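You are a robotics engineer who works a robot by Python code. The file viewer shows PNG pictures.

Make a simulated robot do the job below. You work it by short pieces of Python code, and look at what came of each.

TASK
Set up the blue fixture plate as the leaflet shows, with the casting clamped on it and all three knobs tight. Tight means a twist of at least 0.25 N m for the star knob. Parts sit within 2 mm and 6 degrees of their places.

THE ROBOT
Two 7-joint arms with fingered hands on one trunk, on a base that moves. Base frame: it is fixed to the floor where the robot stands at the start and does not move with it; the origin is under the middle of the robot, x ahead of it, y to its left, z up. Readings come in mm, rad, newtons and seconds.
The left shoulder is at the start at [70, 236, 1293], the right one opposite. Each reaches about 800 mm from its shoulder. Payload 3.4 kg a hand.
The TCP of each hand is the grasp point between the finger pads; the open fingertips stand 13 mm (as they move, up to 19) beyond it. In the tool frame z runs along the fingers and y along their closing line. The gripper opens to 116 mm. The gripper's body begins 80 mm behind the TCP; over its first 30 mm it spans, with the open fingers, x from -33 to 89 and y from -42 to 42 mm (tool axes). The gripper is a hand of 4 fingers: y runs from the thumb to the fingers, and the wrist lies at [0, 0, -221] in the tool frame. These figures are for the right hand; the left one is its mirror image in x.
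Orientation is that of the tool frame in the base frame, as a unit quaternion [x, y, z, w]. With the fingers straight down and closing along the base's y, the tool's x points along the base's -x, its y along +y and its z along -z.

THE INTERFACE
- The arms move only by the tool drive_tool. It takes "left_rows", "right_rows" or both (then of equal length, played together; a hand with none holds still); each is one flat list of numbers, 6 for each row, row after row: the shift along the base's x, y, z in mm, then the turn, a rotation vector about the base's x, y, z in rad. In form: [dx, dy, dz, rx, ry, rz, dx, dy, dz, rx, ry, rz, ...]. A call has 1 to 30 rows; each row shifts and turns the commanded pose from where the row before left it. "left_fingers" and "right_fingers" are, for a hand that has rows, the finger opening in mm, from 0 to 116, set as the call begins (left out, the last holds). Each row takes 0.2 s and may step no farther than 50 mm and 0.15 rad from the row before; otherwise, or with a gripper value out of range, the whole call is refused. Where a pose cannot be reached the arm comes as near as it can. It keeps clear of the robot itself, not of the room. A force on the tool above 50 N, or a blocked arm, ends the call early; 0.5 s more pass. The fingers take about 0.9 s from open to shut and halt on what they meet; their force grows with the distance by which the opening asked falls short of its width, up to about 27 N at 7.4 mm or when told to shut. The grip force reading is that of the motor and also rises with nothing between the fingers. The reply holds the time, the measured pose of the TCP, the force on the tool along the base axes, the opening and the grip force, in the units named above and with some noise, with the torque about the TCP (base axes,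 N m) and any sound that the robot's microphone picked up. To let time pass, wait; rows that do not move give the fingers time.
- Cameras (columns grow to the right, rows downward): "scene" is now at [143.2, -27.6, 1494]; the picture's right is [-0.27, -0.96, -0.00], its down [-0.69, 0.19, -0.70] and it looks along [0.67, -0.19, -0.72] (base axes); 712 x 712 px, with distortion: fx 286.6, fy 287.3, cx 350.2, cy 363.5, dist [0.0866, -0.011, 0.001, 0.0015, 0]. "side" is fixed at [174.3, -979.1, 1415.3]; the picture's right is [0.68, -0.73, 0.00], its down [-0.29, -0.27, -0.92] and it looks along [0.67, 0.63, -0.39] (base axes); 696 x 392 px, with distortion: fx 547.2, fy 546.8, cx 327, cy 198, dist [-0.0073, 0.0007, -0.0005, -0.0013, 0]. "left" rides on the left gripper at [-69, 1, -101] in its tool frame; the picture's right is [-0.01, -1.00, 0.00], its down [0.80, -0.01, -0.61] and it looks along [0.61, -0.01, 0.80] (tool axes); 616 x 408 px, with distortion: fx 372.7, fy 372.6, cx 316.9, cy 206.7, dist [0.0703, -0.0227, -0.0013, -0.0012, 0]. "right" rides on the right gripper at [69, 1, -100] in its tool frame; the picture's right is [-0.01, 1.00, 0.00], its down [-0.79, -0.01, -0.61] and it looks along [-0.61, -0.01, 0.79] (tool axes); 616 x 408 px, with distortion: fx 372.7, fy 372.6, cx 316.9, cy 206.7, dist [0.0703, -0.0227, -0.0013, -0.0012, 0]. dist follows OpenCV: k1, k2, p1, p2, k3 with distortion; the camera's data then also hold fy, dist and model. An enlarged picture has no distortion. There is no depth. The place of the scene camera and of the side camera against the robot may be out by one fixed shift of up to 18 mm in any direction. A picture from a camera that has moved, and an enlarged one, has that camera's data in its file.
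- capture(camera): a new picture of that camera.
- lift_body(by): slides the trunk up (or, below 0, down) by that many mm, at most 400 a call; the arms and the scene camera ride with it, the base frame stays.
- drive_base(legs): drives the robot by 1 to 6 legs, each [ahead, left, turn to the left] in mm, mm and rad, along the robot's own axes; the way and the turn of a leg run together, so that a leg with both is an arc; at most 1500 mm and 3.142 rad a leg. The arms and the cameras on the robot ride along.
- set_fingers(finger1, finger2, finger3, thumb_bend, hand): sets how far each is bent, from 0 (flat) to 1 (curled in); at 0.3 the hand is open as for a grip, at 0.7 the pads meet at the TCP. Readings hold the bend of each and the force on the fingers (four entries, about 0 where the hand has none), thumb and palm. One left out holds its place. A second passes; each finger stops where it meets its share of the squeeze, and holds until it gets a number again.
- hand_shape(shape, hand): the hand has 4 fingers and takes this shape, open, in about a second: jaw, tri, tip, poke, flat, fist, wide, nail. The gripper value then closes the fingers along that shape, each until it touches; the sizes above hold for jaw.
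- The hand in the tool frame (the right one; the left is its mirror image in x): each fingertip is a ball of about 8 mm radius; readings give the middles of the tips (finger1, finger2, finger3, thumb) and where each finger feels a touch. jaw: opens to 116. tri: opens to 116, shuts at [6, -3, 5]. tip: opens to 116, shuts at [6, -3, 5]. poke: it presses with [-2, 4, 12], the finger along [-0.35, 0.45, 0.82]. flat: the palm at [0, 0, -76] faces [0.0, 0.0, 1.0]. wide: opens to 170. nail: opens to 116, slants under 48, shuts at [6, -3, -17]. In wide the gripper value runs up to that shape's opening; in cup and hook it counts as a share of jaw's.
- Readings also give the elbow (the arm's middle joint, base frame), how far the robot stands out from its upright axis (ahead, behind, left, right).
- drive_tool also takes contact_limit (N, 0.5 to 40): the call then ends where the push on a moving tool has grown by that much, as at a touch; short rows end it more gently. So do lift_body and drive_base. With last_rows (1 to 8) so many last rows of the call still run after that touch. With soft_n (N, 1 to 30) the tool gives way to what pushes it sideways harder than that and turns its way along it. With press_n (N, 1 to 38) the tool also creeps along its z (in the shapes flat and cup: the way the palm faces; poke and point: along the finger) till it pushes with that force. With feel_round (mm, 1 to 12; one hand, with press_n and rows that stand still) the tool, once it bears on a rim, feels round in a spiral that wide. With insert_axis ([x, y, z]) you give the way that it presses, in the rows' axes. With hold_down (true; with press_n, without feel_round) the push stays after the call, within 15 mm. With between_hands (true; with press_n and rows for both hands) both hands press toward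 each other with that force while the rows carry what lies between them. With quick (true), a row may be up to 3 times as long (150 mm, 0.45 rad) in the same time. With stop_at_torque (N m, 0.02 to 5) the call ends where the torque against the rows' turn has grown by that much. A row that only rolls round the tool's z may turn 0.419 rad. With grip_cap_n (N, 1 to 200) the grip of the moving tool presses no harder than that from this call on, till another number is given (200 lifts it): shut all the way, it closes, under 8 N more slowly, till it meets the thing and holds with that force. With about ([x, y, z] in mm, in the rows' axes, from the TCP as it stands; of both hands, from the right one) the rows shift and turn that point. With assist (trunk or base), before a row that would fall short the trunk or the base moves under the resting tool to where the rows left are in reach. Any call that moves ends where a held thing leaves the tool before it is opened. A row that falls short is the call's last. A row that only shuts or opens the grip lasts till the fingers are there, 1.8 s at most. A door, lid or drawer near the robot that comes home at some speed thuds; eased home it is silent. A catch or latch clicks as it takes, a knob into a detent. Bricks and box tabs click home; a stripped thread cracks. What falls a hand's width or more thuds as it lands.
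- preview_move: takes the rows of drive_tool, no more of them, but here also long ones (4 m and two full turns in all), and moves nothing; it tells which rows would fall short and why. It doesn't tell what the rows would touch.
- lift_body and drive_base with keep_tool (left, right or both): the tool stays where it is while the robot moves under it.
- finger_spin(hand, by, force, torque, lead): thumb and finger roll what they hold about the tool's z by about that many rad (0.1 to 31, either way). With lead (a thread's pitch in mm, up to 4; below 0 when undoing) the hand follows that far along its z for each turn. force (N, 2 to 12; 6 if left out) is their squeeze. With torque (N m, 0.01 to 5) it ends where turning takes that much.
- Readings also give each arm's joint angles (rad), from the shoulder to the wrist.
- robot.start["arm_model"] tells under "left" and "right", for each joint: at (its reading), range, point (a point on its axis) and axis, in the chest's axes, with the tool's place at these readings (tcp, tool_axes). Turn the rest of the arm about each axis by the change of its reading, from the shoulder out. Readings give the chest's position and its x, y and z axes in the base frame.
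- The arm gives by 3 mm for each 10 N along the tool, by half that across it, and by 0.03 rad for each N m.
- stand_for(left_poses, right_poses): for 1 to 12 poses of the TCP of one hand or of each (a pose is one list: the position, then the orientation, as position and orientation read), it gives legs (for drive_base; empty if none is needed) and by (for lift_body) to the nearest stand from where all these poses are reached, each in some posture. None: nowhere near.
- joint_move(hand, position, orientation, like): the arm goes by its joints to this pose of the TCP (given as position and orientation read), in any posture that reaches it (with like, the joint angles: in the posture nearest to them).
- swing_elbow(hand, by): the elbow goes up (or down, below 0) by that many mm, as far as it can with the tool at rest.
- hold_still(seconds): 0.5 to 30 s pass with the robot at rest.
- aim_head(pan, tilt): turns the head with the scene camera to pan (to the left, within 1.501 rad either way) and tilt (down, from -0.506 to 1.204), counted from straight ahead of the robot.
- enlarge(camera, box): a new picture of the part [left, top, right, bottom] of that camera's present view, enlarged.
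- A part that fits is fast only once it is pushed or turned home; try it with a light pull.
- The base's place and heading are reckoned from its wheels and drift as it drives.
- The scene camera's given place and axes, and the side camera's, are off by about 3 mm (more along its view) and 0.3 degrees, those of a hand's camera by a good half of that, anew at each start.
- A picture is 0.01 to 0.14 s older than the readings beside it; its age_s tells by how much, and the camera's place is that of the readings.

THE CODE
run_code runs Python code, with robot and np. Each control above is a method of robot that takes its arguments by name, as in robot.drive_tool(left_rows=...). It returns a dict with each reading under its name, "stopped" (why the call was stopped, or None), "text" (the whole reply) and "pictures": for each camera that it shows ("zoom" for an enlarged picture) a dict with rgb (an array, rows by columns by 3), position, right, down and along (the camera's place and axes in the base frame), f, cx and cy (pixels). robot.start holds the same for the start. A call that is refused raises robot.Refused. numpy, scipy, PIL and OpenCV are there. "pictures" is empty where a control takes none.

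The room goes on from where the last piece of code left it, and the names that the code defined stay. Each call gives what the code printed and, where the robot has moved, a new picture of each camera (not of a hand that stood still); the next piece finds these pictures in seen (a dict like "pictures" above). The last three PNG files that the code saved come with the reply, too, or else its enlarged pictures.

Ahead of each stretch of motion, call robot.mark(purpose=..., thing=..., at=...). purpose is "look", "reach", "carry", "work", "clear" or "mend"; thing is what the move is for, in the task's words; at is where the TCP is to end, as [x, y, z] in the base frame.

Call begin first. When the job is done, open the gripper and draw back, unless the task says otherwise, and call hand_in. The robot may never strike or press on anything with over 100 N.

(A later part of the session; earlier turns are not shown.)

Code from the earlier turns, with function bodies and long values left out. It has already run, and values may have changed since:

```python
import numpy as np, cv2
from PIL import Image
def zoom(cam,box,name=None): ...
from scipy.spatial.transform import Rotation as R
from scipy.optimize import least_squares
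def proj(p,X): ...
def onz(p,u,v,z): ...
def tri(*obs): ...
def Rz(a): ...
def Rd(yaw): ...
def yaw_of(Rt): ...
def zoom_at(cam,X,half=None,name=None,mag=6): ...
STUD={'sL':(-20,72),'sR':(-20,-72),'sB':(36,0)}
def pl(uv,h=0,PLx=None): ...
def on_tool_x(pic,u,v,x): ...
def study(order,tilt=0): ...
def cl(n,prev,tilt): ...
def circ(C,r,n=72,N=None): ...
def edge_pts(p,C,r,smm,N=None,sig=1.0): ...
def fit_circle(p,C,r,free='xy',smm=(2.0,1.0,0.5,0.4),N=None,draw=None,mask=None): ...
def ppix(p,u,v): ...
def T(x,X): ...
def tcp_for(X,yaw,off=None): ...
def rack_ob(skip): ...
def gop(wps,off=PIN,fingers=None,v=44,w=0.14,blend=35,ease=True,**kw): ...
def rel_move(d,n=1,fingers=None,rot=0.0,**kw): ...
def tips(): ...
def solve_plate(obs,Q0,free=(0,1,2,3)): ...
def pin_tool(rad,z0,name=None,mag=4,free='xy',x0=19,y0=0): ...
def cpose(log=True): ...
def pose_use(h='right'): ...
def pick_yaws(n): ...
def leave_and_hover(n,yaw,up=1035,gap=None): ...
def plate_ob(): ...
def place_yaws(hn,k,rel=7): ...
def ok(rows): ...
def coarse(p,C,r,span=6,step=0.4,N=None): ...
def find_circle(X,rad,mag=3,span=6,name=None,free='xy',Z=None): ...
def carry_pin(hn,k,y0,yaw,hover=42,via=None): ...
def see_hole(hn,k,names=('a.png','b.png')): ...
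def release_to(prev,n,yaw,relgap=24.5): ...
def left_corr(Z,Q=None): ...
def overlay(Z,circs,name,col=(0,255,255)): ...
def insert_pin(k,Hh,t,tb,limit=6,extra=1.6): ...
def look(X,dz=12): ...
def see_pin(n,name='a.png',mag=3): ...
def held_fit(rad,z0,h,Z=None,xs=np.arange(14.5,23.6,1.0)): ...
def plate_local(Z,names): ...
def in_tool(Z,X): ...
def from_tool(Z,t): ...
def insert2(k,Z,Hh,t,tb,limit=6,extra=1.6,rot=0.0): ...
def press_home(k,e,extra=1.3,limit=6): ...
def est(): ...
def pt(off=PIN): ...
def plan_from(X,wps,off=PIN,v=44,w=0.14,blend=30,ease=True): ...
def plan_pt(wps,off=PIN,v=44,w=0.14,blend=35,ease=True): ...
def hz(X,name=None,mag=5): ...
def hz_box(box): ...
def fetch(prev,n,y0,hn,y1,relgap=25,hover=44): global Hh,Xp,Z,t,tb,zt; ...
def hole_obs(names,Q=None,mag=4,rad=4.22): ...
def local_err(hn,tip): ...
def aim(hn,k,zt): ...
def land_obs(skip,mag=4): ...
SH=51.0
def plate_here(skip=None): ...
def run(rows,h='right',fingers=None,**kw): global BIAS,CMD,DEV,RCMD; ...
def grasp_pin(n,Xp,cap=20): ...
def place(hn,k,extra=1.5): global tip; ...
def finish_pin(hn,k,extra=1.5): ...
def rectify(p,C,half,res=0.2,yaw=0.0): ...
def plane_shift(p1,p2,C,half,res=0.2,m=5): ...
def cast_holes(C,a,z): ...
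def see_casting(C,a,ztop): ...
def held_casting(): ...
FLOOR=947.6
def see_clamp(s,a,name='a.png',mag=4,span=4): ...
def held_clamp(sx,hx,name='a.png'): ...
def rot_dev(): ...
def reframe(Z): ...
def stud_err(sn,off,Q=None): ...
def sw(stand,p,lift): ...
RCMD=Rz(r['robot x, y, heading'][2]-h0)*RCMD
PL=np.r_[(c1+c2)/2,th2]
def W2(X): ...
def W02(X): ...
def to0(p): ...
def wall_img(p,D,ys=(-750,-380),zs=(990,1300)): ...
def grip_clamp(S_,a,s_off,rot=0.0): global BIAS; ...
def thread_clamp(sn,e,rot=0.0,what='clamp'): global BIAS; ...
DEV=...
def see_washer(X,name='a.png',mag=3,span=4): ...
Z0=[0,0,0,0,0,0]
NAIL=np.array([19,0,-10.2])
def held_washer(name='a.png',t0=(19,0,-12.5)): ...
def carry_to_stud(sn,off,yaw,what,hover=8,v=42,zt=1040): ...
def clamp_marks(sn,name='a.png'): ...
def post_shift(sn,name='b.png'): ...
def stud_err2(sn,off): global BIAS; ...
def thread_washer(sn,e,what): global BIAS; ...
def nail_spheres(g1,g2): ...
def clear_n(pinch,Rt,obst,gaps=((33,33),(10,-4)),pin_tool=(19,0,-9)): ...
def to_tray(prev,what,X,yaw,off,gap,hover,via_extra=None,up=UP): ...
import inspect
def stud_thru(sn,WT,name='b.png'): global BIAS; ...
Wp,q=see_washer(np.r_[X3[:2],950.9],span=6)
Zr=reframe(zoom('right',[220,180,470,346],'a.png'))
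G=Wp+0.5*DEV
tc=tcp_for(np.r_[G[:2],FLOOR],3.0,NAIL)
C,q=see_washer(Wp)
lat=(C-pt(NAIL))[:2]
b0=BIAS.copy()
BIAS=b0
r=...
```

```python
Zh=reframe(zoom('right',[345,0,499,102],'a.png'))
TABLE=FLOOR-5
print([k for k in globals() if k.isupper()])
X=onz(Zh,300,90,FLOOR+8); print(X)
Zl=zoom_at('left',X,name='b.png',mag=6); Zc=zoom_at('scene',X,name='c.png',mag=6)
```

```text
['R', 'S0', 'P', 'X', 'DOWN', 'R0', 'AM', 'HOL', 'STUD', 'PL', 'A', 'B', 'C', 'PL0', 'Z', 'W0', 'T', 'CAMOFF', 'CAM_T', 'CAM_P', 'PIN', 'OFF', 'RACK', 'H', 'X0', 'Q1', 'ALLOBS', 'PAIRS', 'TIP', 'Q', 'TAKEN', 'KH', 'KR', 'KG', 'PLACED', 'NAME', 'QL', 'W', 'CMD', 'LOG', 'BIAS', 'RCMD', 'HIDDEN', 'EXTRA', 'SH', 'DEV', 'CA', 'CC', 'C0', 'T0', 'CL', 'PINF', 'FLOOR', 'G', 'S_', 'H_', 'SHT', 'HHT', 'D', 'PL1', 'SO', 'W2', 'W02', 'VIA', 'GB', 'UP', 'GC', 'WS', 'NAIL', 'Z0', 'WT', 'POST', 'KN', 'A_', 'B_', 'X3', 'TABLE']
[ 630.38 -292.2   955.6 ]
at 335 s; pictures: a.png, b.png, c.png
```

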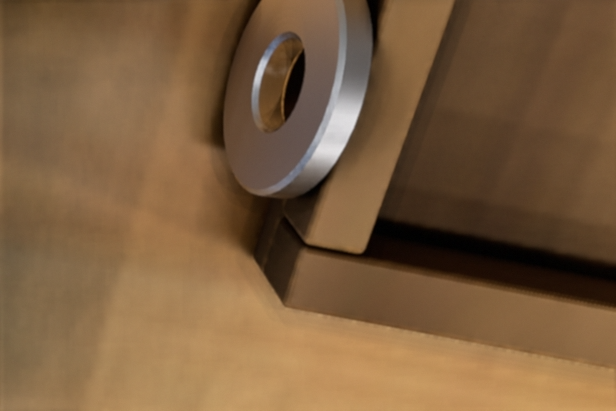

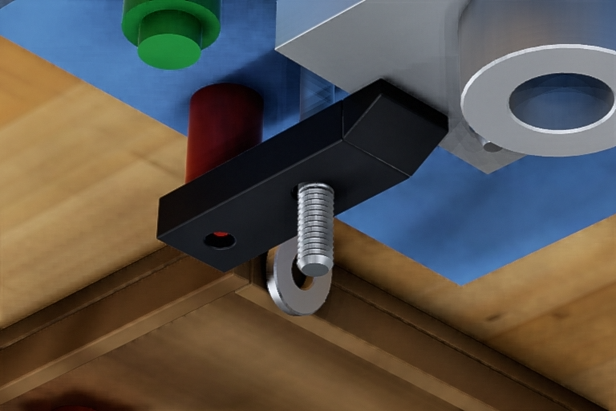

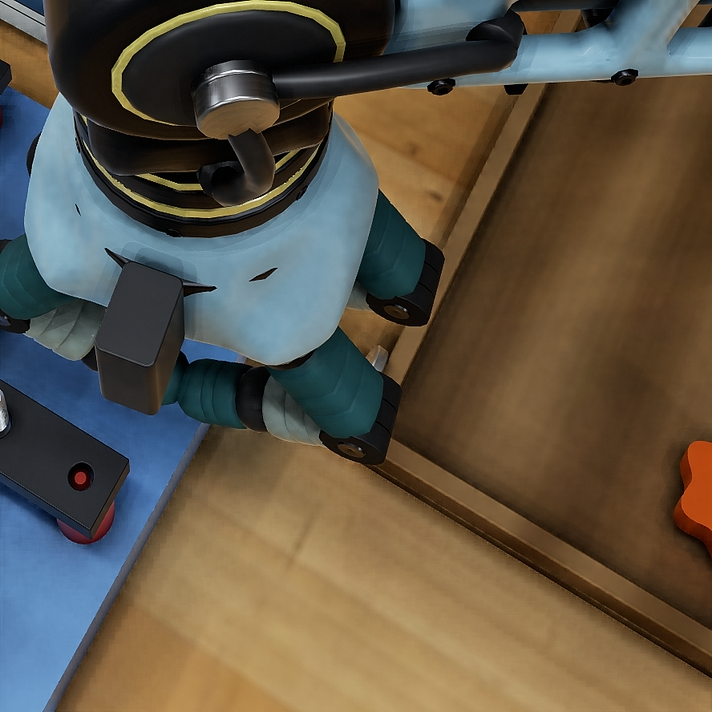

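```python
Zsd=zoom_at('side',X,name='c.png',mag=6)
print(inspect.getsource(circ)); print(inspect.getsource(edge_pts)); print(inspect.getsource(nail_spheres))
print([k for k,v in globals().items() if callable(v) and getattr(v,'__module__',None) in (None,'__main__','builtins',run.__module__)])
for n,Z_ in (('h',Zh),('l',Zl),('s',Zsd)): print(n,Z_['position'],Z_['f'])
```

```text
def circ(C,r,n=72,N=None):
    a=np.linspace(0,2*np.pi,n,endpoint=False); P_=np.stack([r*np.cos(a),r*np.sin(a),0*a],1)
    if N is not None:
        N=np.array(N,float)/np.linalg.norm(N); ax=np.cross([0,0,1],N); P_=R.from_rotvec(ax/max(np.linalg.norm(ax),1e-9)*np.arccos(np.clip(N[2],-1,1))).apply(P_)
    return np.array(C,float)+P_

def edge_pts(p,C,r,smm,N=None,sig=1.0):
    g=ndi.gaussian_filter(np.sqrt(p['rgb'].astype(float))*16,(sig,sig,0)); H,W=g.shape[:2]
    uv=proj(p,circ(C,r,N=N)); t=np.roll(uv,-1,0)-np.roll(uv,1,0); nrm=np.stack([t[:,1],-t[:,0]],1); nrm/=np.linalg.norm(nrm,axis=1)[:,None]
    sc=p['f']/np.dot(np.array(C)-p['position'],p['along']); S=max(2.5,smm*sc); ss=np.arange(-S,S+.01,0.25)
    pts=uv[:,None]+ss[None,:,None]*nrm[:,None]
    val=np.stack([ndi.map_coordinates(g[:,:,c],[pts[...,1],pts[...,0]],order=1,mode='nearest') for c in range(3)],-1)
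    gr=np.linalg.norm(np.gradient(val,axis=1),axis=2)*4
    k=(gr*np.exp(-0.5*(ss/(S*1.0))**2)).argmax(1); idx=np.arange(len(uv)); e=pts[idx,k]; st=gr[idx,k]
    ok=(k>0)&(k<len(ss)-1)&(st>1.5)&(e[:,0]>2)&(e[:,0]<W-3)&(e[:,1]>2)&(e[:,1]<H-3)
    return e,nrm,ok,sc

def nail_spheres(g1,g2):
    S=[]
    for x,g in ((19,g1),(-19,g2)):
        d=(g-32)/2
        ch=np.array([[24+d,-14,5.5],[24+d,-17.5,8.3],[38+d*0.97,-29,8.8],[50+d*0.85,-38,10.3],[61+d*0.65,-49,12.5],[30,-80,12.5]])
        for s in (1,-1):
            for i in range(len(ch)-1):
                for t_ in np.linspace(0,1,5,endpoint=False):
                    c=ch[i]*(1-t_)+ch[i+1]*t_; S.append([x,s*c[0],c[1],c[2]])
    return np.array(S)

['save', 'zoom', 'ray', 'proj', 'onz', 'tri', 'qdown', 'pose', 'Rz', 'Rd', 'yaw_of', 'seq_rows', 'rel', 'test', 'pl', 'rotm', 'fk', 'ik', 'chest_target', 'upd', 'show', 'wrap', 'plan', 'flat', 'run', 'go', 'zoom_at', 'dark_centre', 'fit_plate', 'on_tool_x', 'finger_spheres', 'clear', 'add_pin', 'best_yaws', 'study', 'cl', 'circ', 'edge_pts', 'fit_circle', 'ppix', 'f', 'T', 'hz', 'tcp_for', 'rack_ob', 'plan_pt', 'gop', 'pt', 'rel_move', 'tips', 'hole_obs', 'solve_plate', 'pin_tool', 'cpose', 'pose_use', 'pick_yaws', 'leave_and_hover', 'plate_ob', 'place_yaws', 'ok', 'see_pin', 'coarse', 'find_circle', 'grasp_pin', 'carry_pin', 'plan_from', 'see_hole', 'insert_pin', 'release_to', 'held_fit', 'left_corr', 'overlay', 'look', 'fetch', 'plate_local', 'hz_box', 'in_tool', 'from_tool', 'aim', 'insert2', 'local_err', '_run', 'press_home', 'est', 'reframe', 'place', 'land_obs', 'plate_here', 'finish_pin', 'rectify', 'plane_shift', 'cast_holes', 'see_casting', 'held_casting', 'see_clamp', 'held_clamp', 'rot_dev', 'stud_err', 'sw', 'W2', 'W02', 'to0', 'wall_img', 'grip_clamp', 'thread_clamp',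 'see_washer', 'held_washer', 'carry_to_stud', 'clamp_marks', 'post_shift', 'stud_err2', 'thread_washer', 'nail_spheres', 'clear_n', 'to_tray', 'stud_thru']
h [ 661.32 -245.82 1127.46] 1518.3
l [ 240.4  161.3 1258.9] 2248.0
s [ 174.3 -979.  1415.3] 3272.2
at 335 s; pictures: c.png
```

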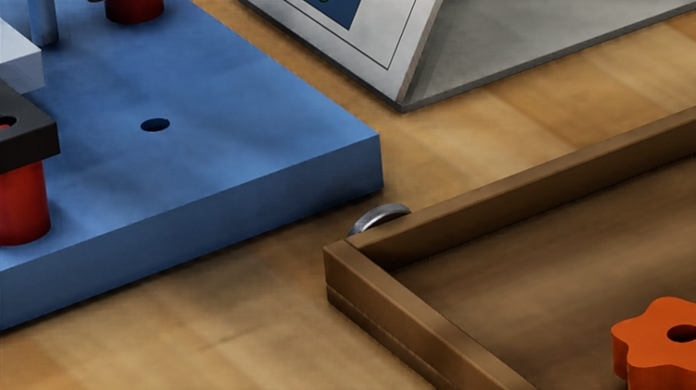

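```python
def ell_res(Z,pts,C,N,r):
    uv=proj(Z,circ(C,r,720,N=N)); return np.array([np.linalg.norm(uv-p,axis=1).min() for p in pts])/ (Z['f']/np.linalg.norm(C-Z['position']))
oh=[(224,125),(232,168),(250,190),(272,187),(298,160),(321,122),(337,68),(338,22),(260,2),(239,45),(227,90)]
ih=[(252,105),(262,129),(275,130),(296,105),(305,65),(300,38),(288,32),(268,46),(256,72)]
ol=[(329,280),(322,302),(303,315),(285,307),(275,283),(278,258),(288,243)]
def res(v):
    N=[np.sin(v[3])*np.cos(v[4]),np.cos(v[3])*np.cos(v[4]),np.sin(v[4])]
    return np.r_[ell_res(Zh,oh,v[:3],N,10.5),ell_res(Zh,ih,v[:3],N,4.75),0.3*ell_res(Zl,ol,v[:3]+[v[5],0,v[6]],N,10.5),0.1*v[5:]]
s=least_squares(res,[631,-289,955,0.08,0.25,0,0],diff_step=1e-4,x_scale=[1,1,1,.05,.05,1,1]); print(s.x,np.abs(s.fun).max())
for n,u,v,z in [('rim top outer near corner',308,245,959.6),('rim top inner near corner',363,253,959.6),('front rim top outer corner',286,305,959.6),('rim inner far',454,0,959.6),('bottom corner',256,260,944),('front rim far',616,366,959.6)]:
    print(n,onz(Zh,u,v,z))
full=reframe(dict(robot.capture(camera='right')['pictures']['right']))
for u,v in [(333,0),(315,100),(296,222),(290,252)]:
    X_=onz(full,u,v,PL[2]); print('plate edge',X_,Rz(-PL[3]).apply(X_-PL[:3]) if isinstance(Rz(0.),R) else None)
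for n,a,b in [('corner top',(286,305),(324,247)),]:
    print(n,tri([(Zh,*a),(Zsd,*b)]) if False else '')
print('side: corner top',onz(Zsd,324,247,959.6),'bottom',onz(Zsd,328,302,944), 'plate corner top',onz(Zsd,380,133,960.4),'bottom',onz(Zsd,383,186,944))
```

```text
[ 630.41 -290.39  952.96    0.11    0.27   -3.71   -0.28] 0.3705333543416243
rim top outer near corner [ 616.15 -295.94  959.6 ]
rim top inner near corner [ 615.89 -302.09  959.6 ]
front rim top outer corner [ 609.61 -295.22  959.6 ]
rim inner far [ 640.48 -304.1   959.6 ]
bottom corner [ 609.68 -294.92  944.  ]
front rim far [ 606.36 -334.14  959.6 ]
plate edge [ 635.81 -254.91  960.4 ] [  64.65 -120.5     0.  ]
plate edge [ 595.52 -251.49  960.4 ] [  24.21 -120.32    0.  ]
plate edge [ 521.65 -247.11  960.4 ] [ -49.77 -121.88    0.  ]
plate edge [ 497.08 -244.88  960.4 ] [ -74.44 -121.62    0.  ]
corner top 
side: corner top [ 605.38 -316.99  959.6 ] bottom [ 603.59 -319.04  944.  ] plate corner top [ 653.53 -277.41  960.4 ] bottom [ 652.14 -278.57  944.  ]
at 335 s; pictures: none, as the robot has not moved
```

```python
WF=s.x.copy()
robot.mark(purpose='mend',thing='third washer, fallen against the tray rim: lay it flat',at=[628.0,-300.0,975.0])
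r=robot.hand_shape(shape='poke',hand='right'); print(r['text'][:1500])
print(r['right_fingertips'],r['right_bend'])
robot.capture(camera='right')
Zp=zoom('right',[0,0,616,408],'a.png'); zoom_at('side',est()[0]+[0,0,30],name='b.png',mag=4); zoom_at('left',est()[0]+[0,0,30],name='c.png',mag=3)
```

```text
t: 336.9
left_position: [286.6, 111.5, 1160.5]
left_orientation: [0.911, -0.413, 0.0, -0.001]
left_wrist_force: [0.4, 0.4, 0.0]
left_wrist_torque: [-0.03, 0.01, 0.01]
left_finger_gap: 116.0
left_finger_force: 0.0
left_shape: jaw
left_bend: [0.3, 0.3, 0.3, 0.3]
left_finger forces: [0.0, 0.0, 0.0, 0.0, 0.0, 0.0]
left_fingertips: [[-19.4, 65.9, 5.2], [18.9, 66.1, 5.0], [18.6, -66.0, 5.0], [-18.8, -66.6, 5.0]]
left_joint angles: [1.812, 1.742, -1.646, 2.206, -1.508, 1.723, 0.473]
left_elbow: [2.8, 5.7, 1334.9]
right_position: [593.7, -253.4, 1026.2]
right_orientation: [0.999, 0.051, 0.001, 0.006]
right_wrist_force: [-0.1, -0.7, -0.2]
right_wrist_torque: [0.02, 0.03, 0.02]
right_finger_gap: 0.0
right_finger_force: 0.0
right_shape: poke
right_bend: [0.72, 0.73, 0.73, 0.24]
right_finger forces: [0.1, 0.1, 0.1, 0.1, 0.1, 0.0]
right_fingertips: [[19.1, 12.1, -17.3], [-18.5, 12.0, -20.5], [-19.5, -11.2, -18.9], [2.6, 2.4, 6.0]]
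right_joint angles: [0.918, 0.607, -1.285, 2.189, -2.066, 1.784, 0.497]
right_elbow: [742.2, -516.2, 1200.2]
trunk travel left (down, up): [-847.0, 93.0]
robot x, y, heading: [299.5, -413.1, 0.717]
stands out: [412.0, 263.0, 574.0, 435.0]
chest position: [299.2, -408.5, 1339.7]
chest axes: [[0.7532, 0.6577, -0.0018], [-0.6577, 0.7532, -0.0011], [0.0006, 0.002, 1.0]]
head pan, tilt: [-0.272, 0.794]
[[19.1, 12.1, -17.3], [-18.5, 12.0, -20.5], [-19.5, -11.2, -18.9], [2.6, 2.4, 6.0]] [0.72, 0.73, 0.73, 0.24]
at 337 s; pictures: scene, side, a.png, b.png, c.png
```

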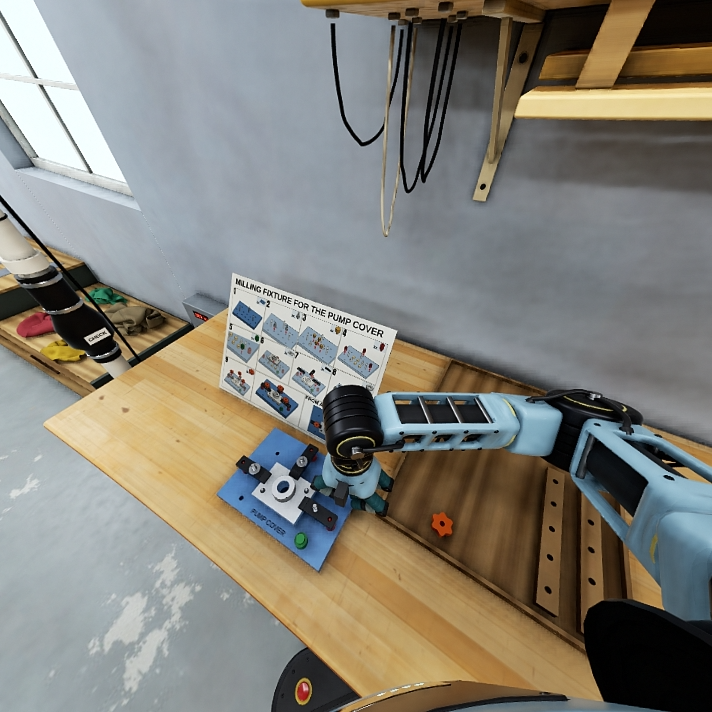

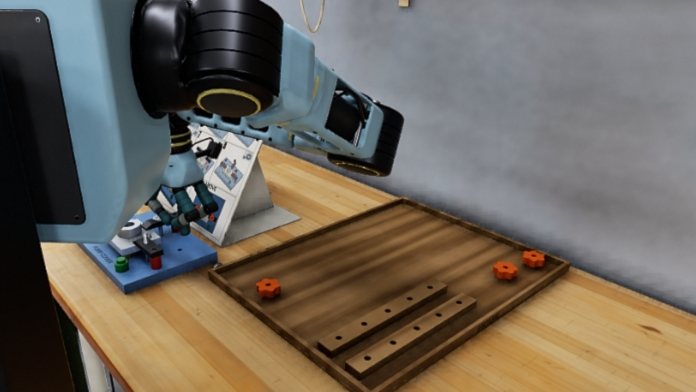

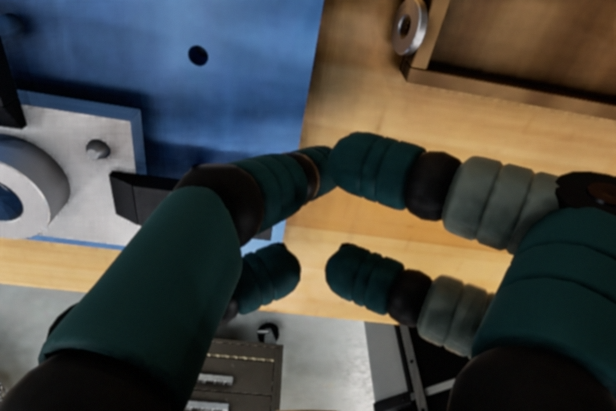

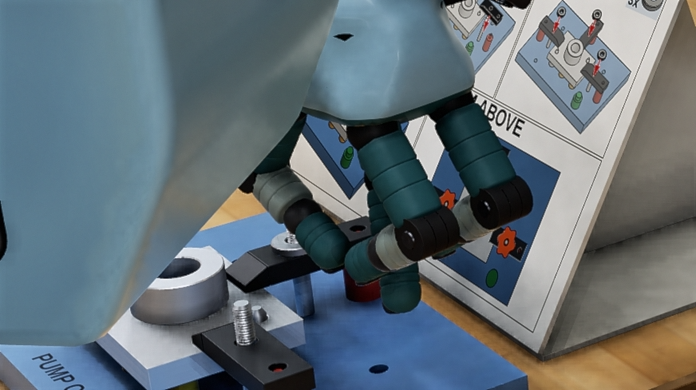

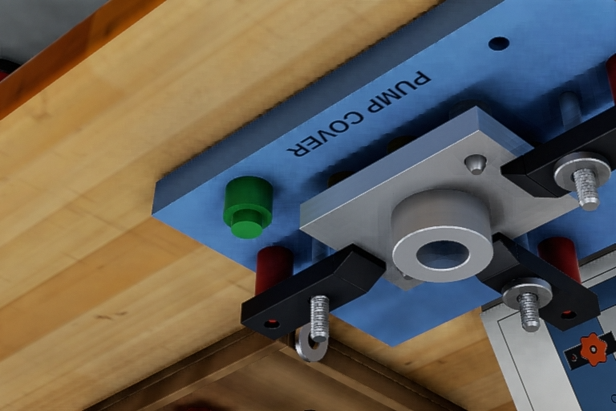

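```python
POKE=np.array([2.6,2.4,6.0])
def uvz(u,v,z): return np.r_[pl((u,v),0)[:2],z]
def to_uv(X): 
    c,s_=np.cos(PL[3]),np.sin(PL[3]); d=np.array(X)[:2]-PL[:2]; return np.array([c*d[0]+s_*d[1],-s_*d[0]+c*d[1]])
print(to_uv(WF[:3]),pt(POKE),yaw_of(RCMD))
uW=to_uv(WF[:3])[0]
rows=plan_pt([(uvz(uW-4,-174,1003),2.8),(uvz(uW,-176,970),2.7)],off=POKE,v=24,blend=20)
if ok(rows):
    r=run(rows); tips()
    hz(WF[:3],name='a.png',mag=2.5); zoom_at('side',WF[:3]+[0,20,10],name='b.png'); zoom_at('left',WF[:3]+[0,0,10],name='c.png')
    print(to_uv(pt(POKE)),pt(POKE))
```

```text
[  62.1 -156.3] [ 596.31 -254.19 1020.85] -3.037579823576612
t 339.4 p [ 628.8 -307.7  976.1] yaw 2.700 tilt [-4. -9.] F [0.6, 0.1, 0.3] T [0.01, 0.01, 0.01] gap 0.0 gf 0.1 stop None
    {"right joints allow a turn about the tool's z of": [2.443, -4.014]}
     dev [ 1.62 -0.9  -0.42] rot [-9.  4.  0.] bias [ 0.01  0.28 -1.55]
tips [[19.4, 12.3, -20.5], [-18.3, 11.9, -21.7], [-19.4, -13.1, -21.2], [1.3, 0.3, 5.8]] ff [0.0, 0.0, 0.0, 0.0, 0.0, 0.0] bend [0.73, 0.73, 0.73, 0.23]
[  62.4  -176.13] [ 629.11 -310.19  969.93]
at 339 s; pictures: scene, right, side, a.png, b.png, c.png
```

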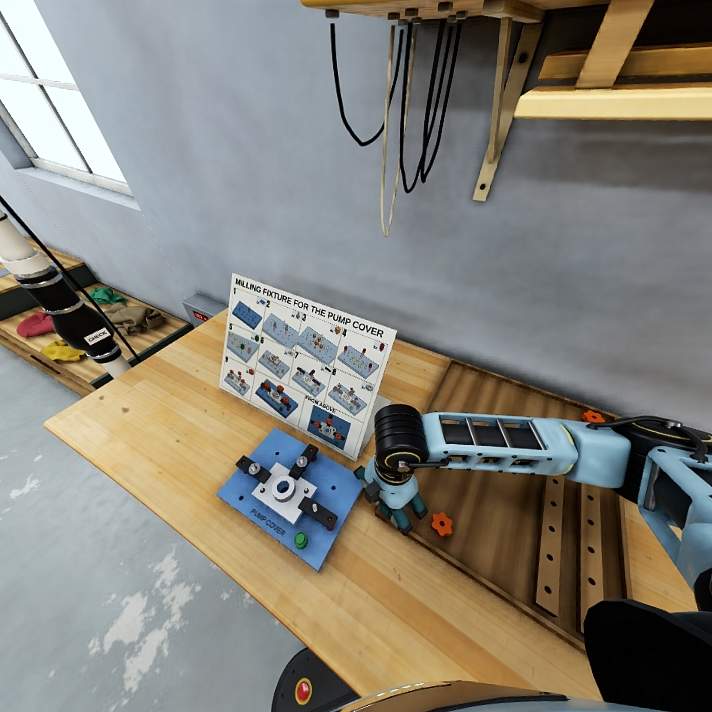

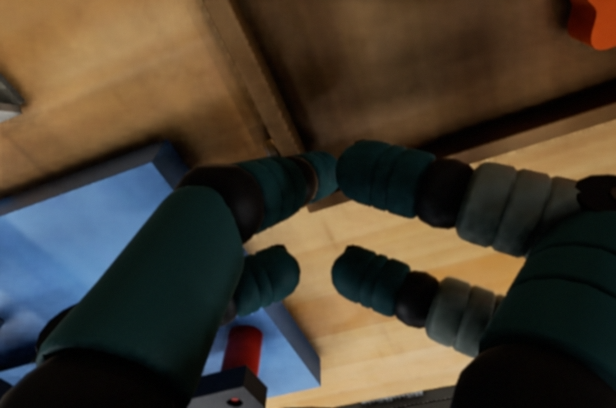

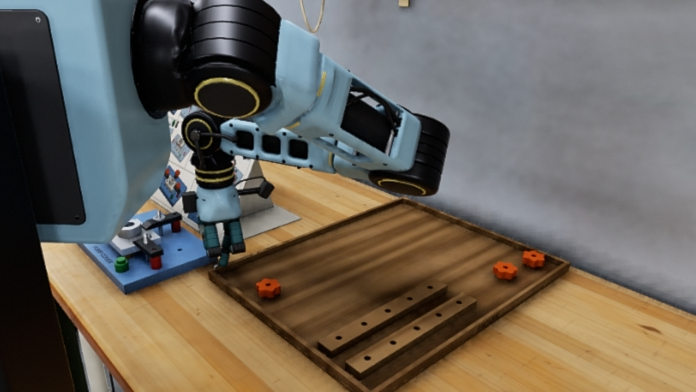

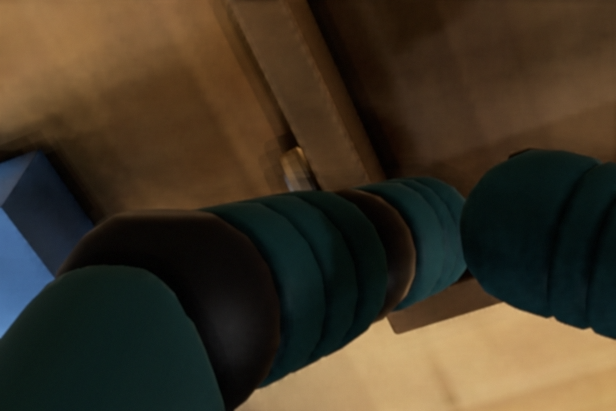

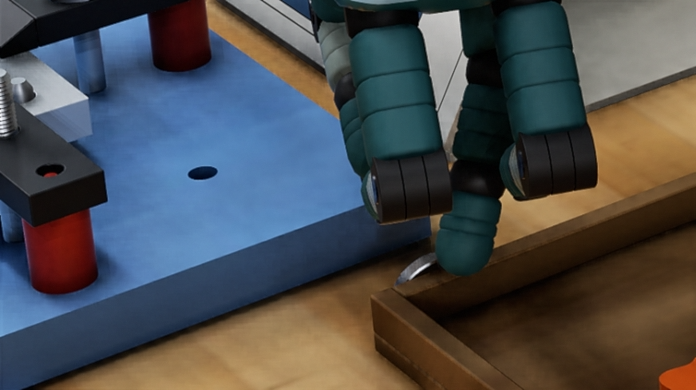

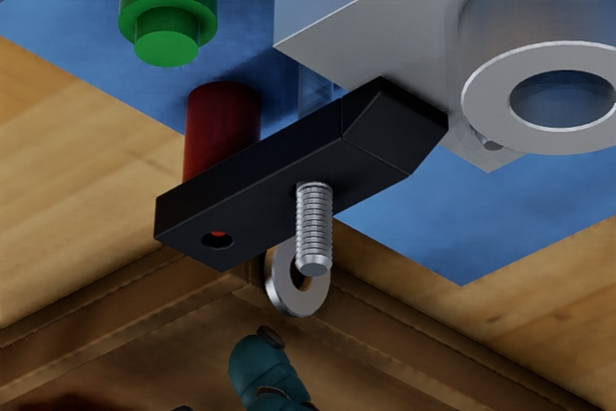

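```python
Zs2=zoom_at('side',WF[:3]+[0,20,10],name='b.png'); Zl2=zoom_at('left',WF[:3]+[0,0,10],name='c.png')
ball,e1=tri((Zs2,463,249),(Zl2,256,361)); cor,e2=tri((Zs2,371,294),(Zl2,250,288)); 
print(ball,e1,cor,e2,'ball-corner',ball-cor)
# with the camera shifts removed by the plate's back right corner
full=reframe(dict(robot.capture(camera='right')['pictures']['right']))
for z in (959.6,958.2): print('corner by hand cam',z,to_uv(onz(full,307,205,z)), to_uv(onz(Zh,286,305,z)))
print('plate corner',to_uv(onz(full,160,143,960.4)),to_uv(onz(full,190,172,942.4)))
p,Rt=est(); b=p+Rt.apply([1.3,0.3,5.8]); print('ball est',to_uv(b),b[2],DEV)
```

```text
[ 635.49 -317.84  961.58] [0.2, 0.2] [ 617.14 -301.44  951.53] [2.9, 2.9] ball-corner [ 18.35 -16.4   10.05]
corner by hand cam 959.6 [  42.91 -162.23] [  41.76 -162.77]
corner by hand cam 958.2 [  41.94 -161.8 ] [  41.37 -163.22]
plate corner [  86.38 -125.7 ] [  64.82 -117.9 ]
ball est [  61.93 -173.71] 970.1265904706563 [ 1.62 -0.9  -0.42]
at 339 s; pictures: b.png, c.png
```

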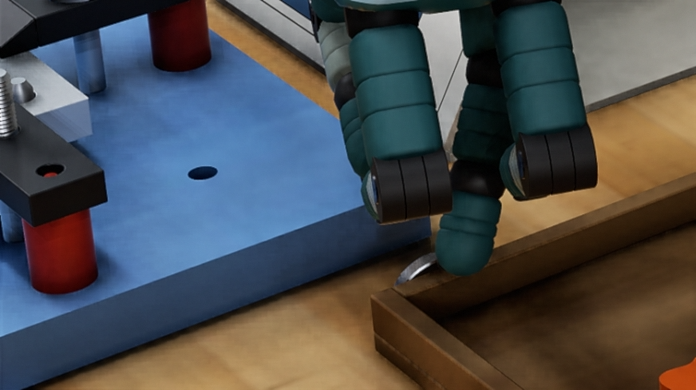

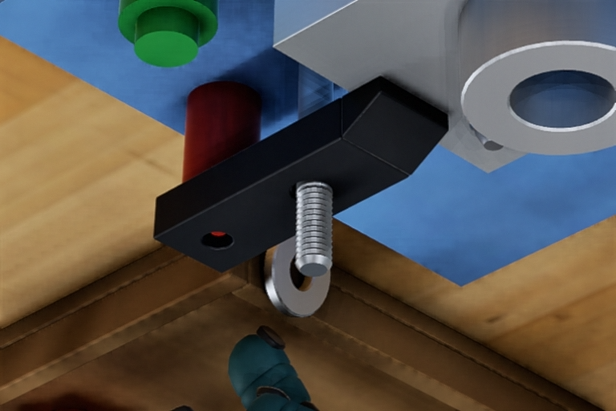

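```python
dv=uvz(0,1,0)-uvz(0,0,0); du=uvz(1,0,0)-uvz(0,0,0)
b0=BIAS.copy()
rows=[np.r_[dv*1+[0,0,-1.8],0,0,0]]+[np.r_[dv*4,0,0,0]]*5
r=run(rows,contact_limit=4); tips(); BIAS=b0
Zs2=zoom_at('side',WF[:3]+[0,20,10],name='b.png'); Zl2=zoom_at('left',WF[:3]+[0,0,10],name='c.png'); hz(uvz(62,-142,946),name='a.png',mag=2.5)
```

```text
t 341.0 p [ 631.3 -287.2  973.1] yaw 2.700 tilt [ -5. -11.] F [0.3, 0.1, 0.4] T [-0.02, 0.02, 0.02] gap 0.0 gf 0.1 stop None
    {"right joints allow a turn about the tool's z of": [2.443, -4.014]}
     dev [ 1.8  -1.24 -0.83] rot [-11.   5.   0.] bias [ 0.32  0.06 -1.7 ]
tips [[19.4, 12.3, -20.5], [-18.3, 11.9, -21.7], [-19.4, -13.1, -21.2], [1.3, 0.3, 5.8]] ff [0.0, 0.0, 0.0, 0.1, 0.1, 0.0] bend [0.73, 0.73, 0.73, 0.23]
at 341 s; pictures: scene, right, side, b.png, c.png, a.png
```

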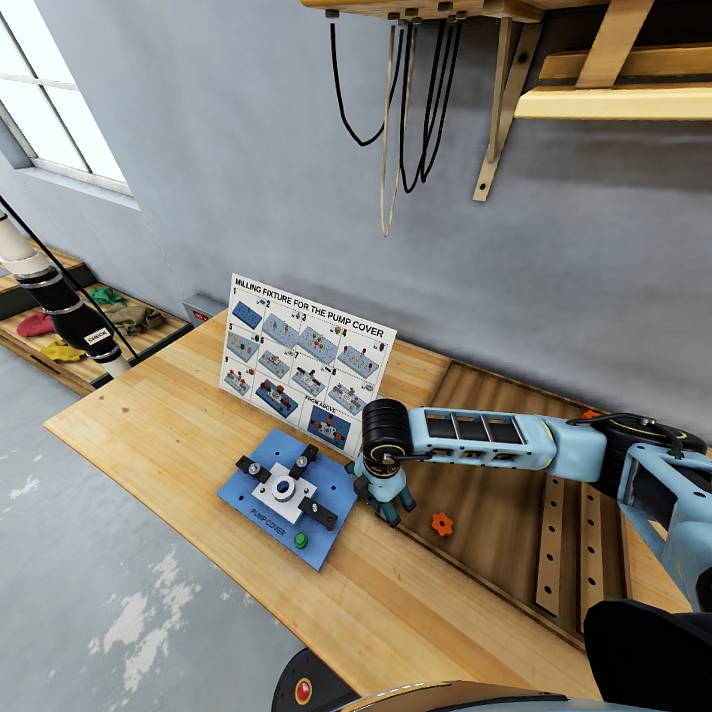

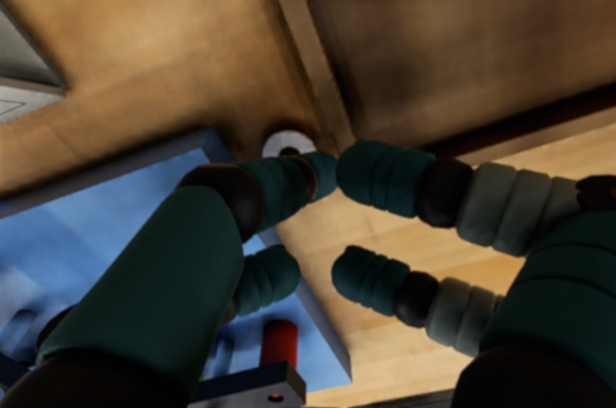

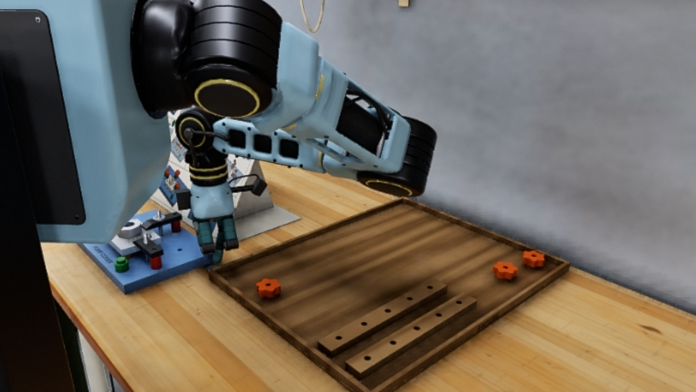

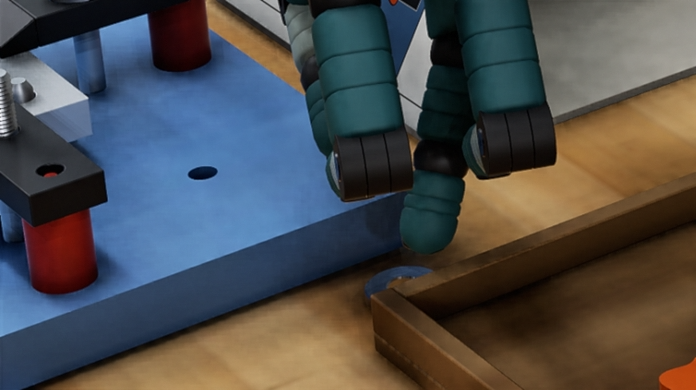

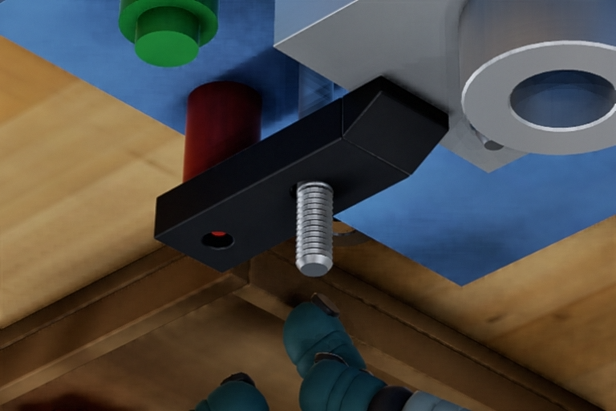

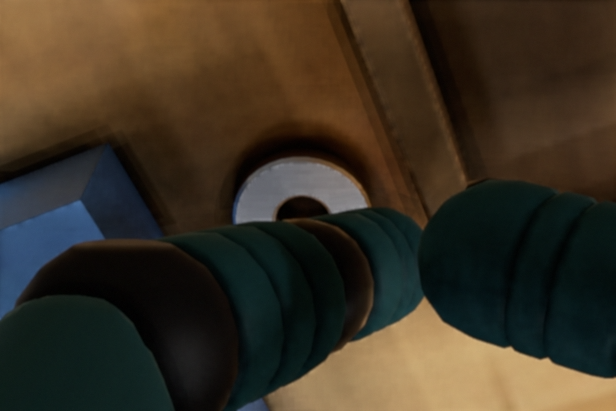

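```python
TABLE=942.4
Zw=hz(uvz(62,-142,946),mag=3); im=Zw['rgb'].copy(); X0=onz(Zw,*proj(Zw,uvz(62,-142,945.7))[0],945.7)
uc=proj(Zw,X0)[0]
f=fit_circle(Zw,coarse(Zw,X0,10.85,3),10.85,'xy',smm=(1.0,0.5,0.4),draw=im,mask=lambda e:e[:,1]<uc[1]+5); print(f,to_uv(f[0][:3])); Image.fromarray(im).save('a.png')
WD=f[0][:3]
# boxes in the plate frame: u0,u1,v0,v1,top
BOX={'plate':(-85,85,-121,121,960.4),'clampR':(-33,-7,-113,-30,994.4),'studR':(-24,-16,-76,-68,1011.4),'trayF':(42,48,-600,-163,959.6),'trayL':(42,500,-169,-163,959.6),'trayfloor':(42,500,-600,-163,947.6),'green':(-77,-55,-83,-61,981),'cast':(-55,15,-50,50,989),'boss':(-41,1,-21,21,1002.4)}
def box_clear(tcp,yaw,S,boxes=BOX):
    W=np.array(tcp)+Rd(yaw).apply(S[:,:3]); U=np.array([to_uv(w) for w in W]); best=(1e9,None)
    for n,(u0,u1,v0,v1,top) in boxes.items():
        d=np.stack([np.maximum(u0-U[:,0],U[:,0]-u1),np.maximum(v0-U[:,1],U[:,1]-v1),W[:,2]-top],1)
        dist=np.linalg.norm(np.maximum(d,0),axis=1)+np.minimum(d.max(1),0)-S[:,3]
        if dist.min()<best[0]: best=(round(float(dist.min()),1),n)
    return best
BODY=np.array([[x,y,-80,0] for x in np.linspace(-33,89,9) for y in np.linspace(-42,42,5)])
SN=np.r_[nail_spheres(33,33),nail_spheres(10,-4),BODY]
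for uv in [(20,-165),(10,-165),(0,-165),(-10,-165),(20,-180),(10,-180),(0,-180),(20,-200),(10,-200)]:
    print(uv,[(y,box_clear(tcp_for(uvz(*uv,TABLE),y,NAIL),y,SN)) for y in (2.4,2.7,3.0,3.3,3.6,3.9)])
```

```text
(array([ 633.94, -276.98,  945.7 ,   10.85]), 0.53) [  64.55 -142.64]
(20, -165) [(2.4, (-12.4, 'plate')), (2.7, (-10.2, 'plate')), (3.0, (-19.7, 'clampR')), (3.3, (-11.1, 'clampR')), (3.6, (-13.1, 'clampR')), (3.9, (-11.1, 'trayF'))]
(10, -165) [(2.4, (-12.4, 'plate')), (2.7, (-15.0, 'clampR')), (3.0, (-21.3, 'clampR')), (3.3, (-10.0, 'clampR')), (3.6, (-13.1, 'clampR')), (3.9, (-5.3, 'trayF'))]
(0, -165) [(2.4, (-12.4, 'plate')), (2.7, (-20.7, 'clampR')), (3.0, (-11.3, 'clampR')), (3.3, (-20.0, 'clampR')), (3.6, (-13.1, 'clampR')), (3.9, (0.8, 'trayF'))]
(-10, -165) [(2.4, (-17.6, 'clampR')), (2.7, (-21.6, 'clampR')), (3.0, (-12.2, 'clampR')), (3.3, (-20.1, 'clampR')), (3.6, (-5.4, 'clampR')), (3.9, (3.9, 'plate'))]
(20, -180) [(2.4, (-4.8, 'plate')), (2.7, (-2.9, 'plate')), (3.0, (-9.0, 'clampR')), (3.3, (2.0, 'clampR')), (3.6, (-6.0, 'trayF')), (3.9, (-11.1, 'trayF'))]
(10, -180) [(2.4, (-4.8, 'plate')), (2.7, (-10.2, 'clampR')), (3.0, (-9.0, 'clampR')), (3.3, (-4.7, 'clampR')), (3.6, (1.4, 'trayF')), (3.9, (-5.3, 'trayF'))]
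(0, -180) [(2.4, (-4.8, 'plate')), (2.7, (-16.3, 'clampR')), (3.0, (-8.8, 'clampR')), (3.3, (-5.1, 'clampR')), (3.6, (1.9, 'clampR')), (3.9, (0.8, 'trayF'))]
(20, -200) [(2.4, (-8.6, 'trayF')), (2.7, (-0.7, 'trayL')), (3.0, (11.0, 'trayL')), (3.3, (3.5, 'trayF')), (3.6, (-6.0, 'trayF')), (3.9, (-11.1, 'trayF'))]
(10, -200) [(2.4, (-1.9, 'trayF')), (2.7, (4.0, 'clampR')), (3.0, (11.0, 'clampR')), (3.3, (12.4, 'trayF')), (3.6, (1.4, 'trayF')), (3.9, (-5.3, 'trayF'))]
at 341 s; pictures: a.png
```

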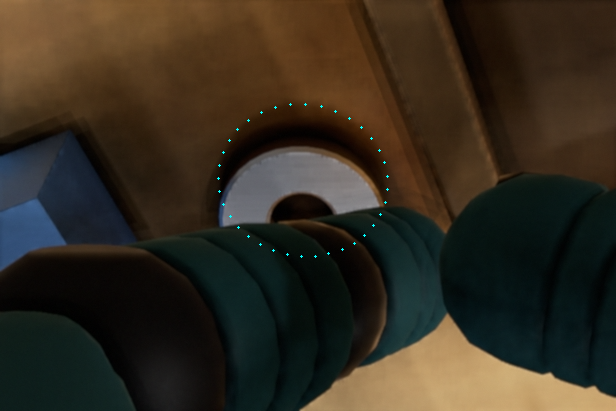

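```python
X0=onz(Zw,303,221,945.7); im=Zw['rgb'].copy(); uc=proj(Zw,X0)[0]
f=fit_circle(Zw,X0,10.7,'xy',smm=(0.4,0.3),draw=im,mask=lambda e:e[:,1]<uc[1]-5); print(f,to_uv(f[0][:3]),to_uv(X0)); Image.fromarray(im).save('a.png')
WD=(f[0][:3]+X0)/2
POKE=np.array([1.3,0.3,5.8])
robot.mark(purpose='mend',thing='third washer: slide it out to open bench',at=[float(a) for a in tcp_for(uvz(10,-200,953),2.7,POKE)])
d=WD-pt(POKE); print(d)
b0=BIAS.copy()
rows=[[d[0]*0.55,d[1]*0.55,-2,0,0,0],[d[0]*0.45,d[1]*0.45,-4,0,0,0],[0,0,-4,0,0,0]]+[[0,0,-1.6,0,0,0]]*6
r=run(rows,contact_limit=2); tips(); BIAS=b0; print(pt(POKE))
Zs2=zoom_at('side',WF[:3]+[0,20,10],name='b.png'); hz(WD,name='c.png',mag=2.5)
```

```text
(array([ 629.28, -274.35,  945.7 ,   10.7 ]), 0.46) [  59.7 -140.4] [  59.53 -140.44]
[ -1.32  12.43 -22.63]
t 343.9 p [ 628.9 -274.3  956.2] yaw 2.700 tilt [ -5. -11.] F [0.5, -0.9, 2.1] T [0.03, 0.01, 0.0] gap 0.0 gf 0.1 stop stopped in row 9 (right hand): the force on the tool changed by as much as was asked; the commanded pose now lies on the row's line, as far along as the tool got
    {'right_touch': [None, None, None, [-3.4, -1.9, 13.7]], "right joints allow a turn about the tool's z of": [2.618, -4.014], 'stopped in row 9 (right hand)': "the force on the tool changed by as much as was asked; the commanded pose now lies on the row's line, as far along as the tool got"}
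tips [[19.4, 12.3, -20.5], [-18.3, 11.9, -21.7], [-19.4, -13.1, -21.2], [1.3, 0.3, 5.8]] ff [0.0, 0.1, 0.0, 0.1, 1.3, 0.0] bend [0.73, 0.73, 0.73, 0.24]
[ 630.49 -276.12  951.08]
at 344 s; pictures: scene, right, side, a.png, b.png, c.png
```

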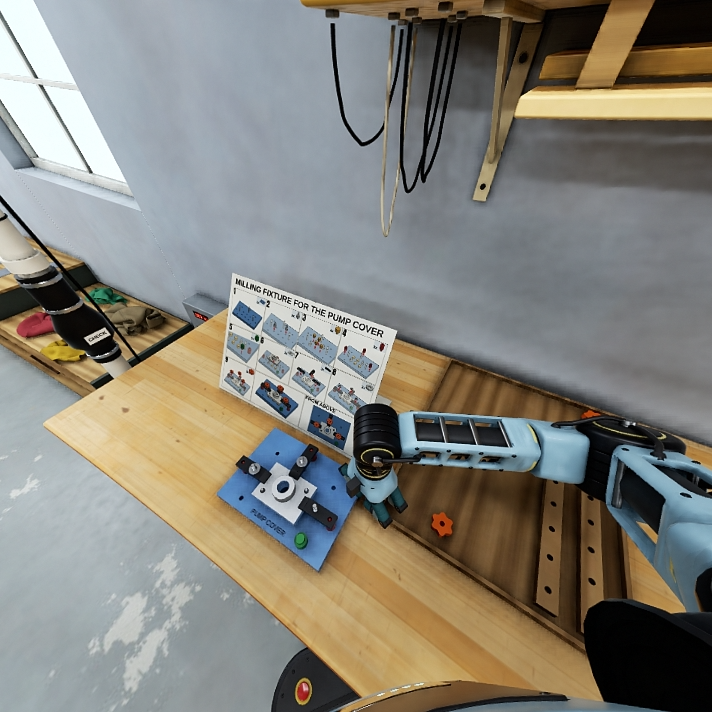

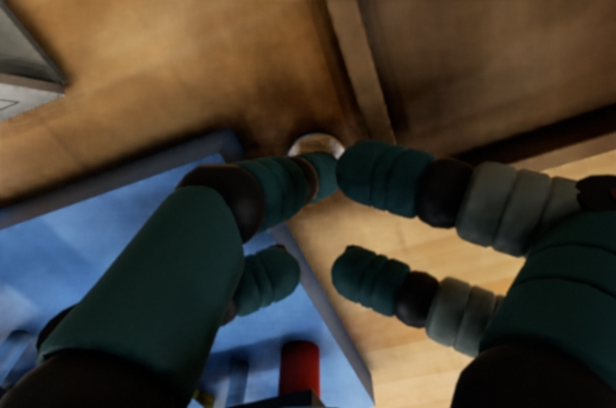

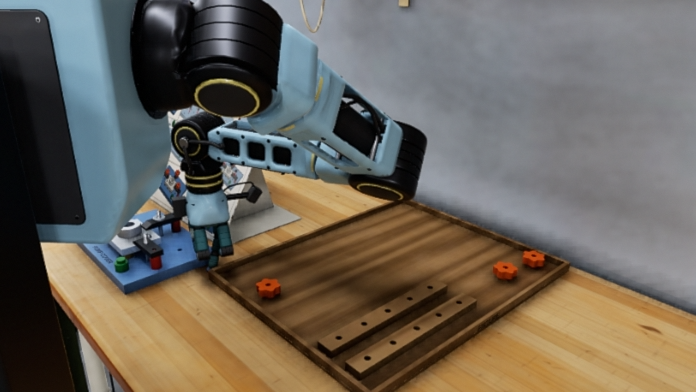

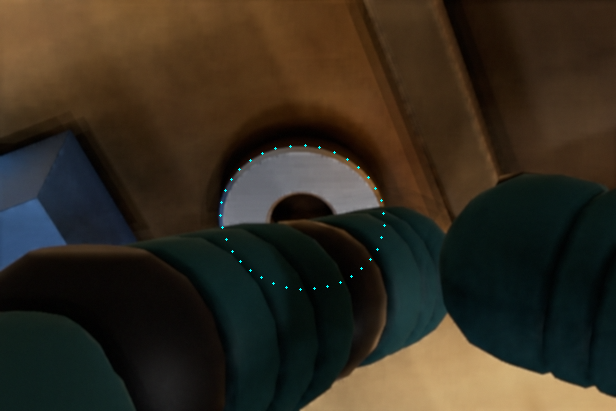

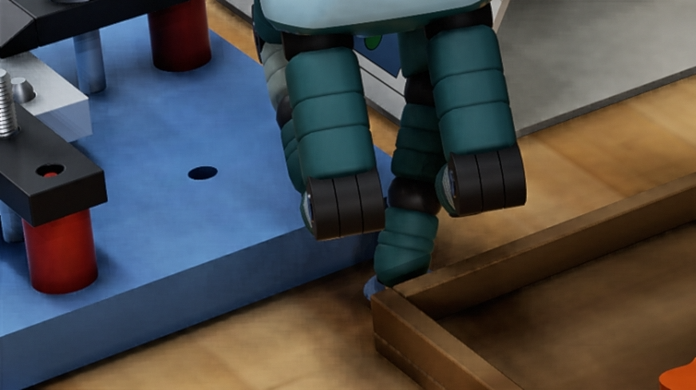

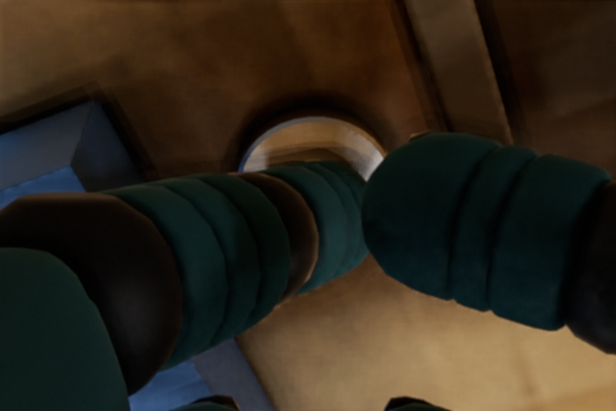

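```python
z=pt(POKE)[2]
rows=np.array(plan_pt([(uvz(22,-143,z),2.7),(uvz(10,-200,z),2.7)],off=POKE,v=9,blend=18)).reshape(-1,6)
rows[:,2]=0; rows[:,3:]=0; print(len(rows))
b0=BIAS.copy()
try:
    r=run(rows,press_n=3,insert_axis=[0,0,-1])
except robot.Refused as ex:
    print('refused',ex)
tips(); BIAS=b0; print(pt(POKE),to_uv(pt(POKE)))
Zs2=zoom_at('side',pt(POKE)+[0,20,10],name='b.png'); hz(pt(POKE),name='c.png',mag=2.5)
```

```text
12
t 346.9 p [ 573.5 -329.1  956.5] yaw 2.700 tilt [ -2. -10.] F [0.8, -0.2, 3.3] T [0.01, -0.03, -0.02] gap 0.0 gf 0.0 stop None
    {'right_touch': [None, None, None, [-2.2, 0.1, 13.0]], "right joints allow a turn about the tool's z of": [2.443, -4.538]}
tips [[19.4, 12.3, -20.5], [-18.3, 11.9, -21.7], [-19.4, -13.1, -21.2], [1.3, 0.3, 5.8]] ff [0.0, 0.1, 0.1, 0.1, 3.2, 0.1] bend [0.73, 0.73, 0.73, 0.28]
[ 574.79 -330.24  951.02] [   9.86 -200.48]
at 347 s; pictures: scene, right, side, b.png, c.png
```

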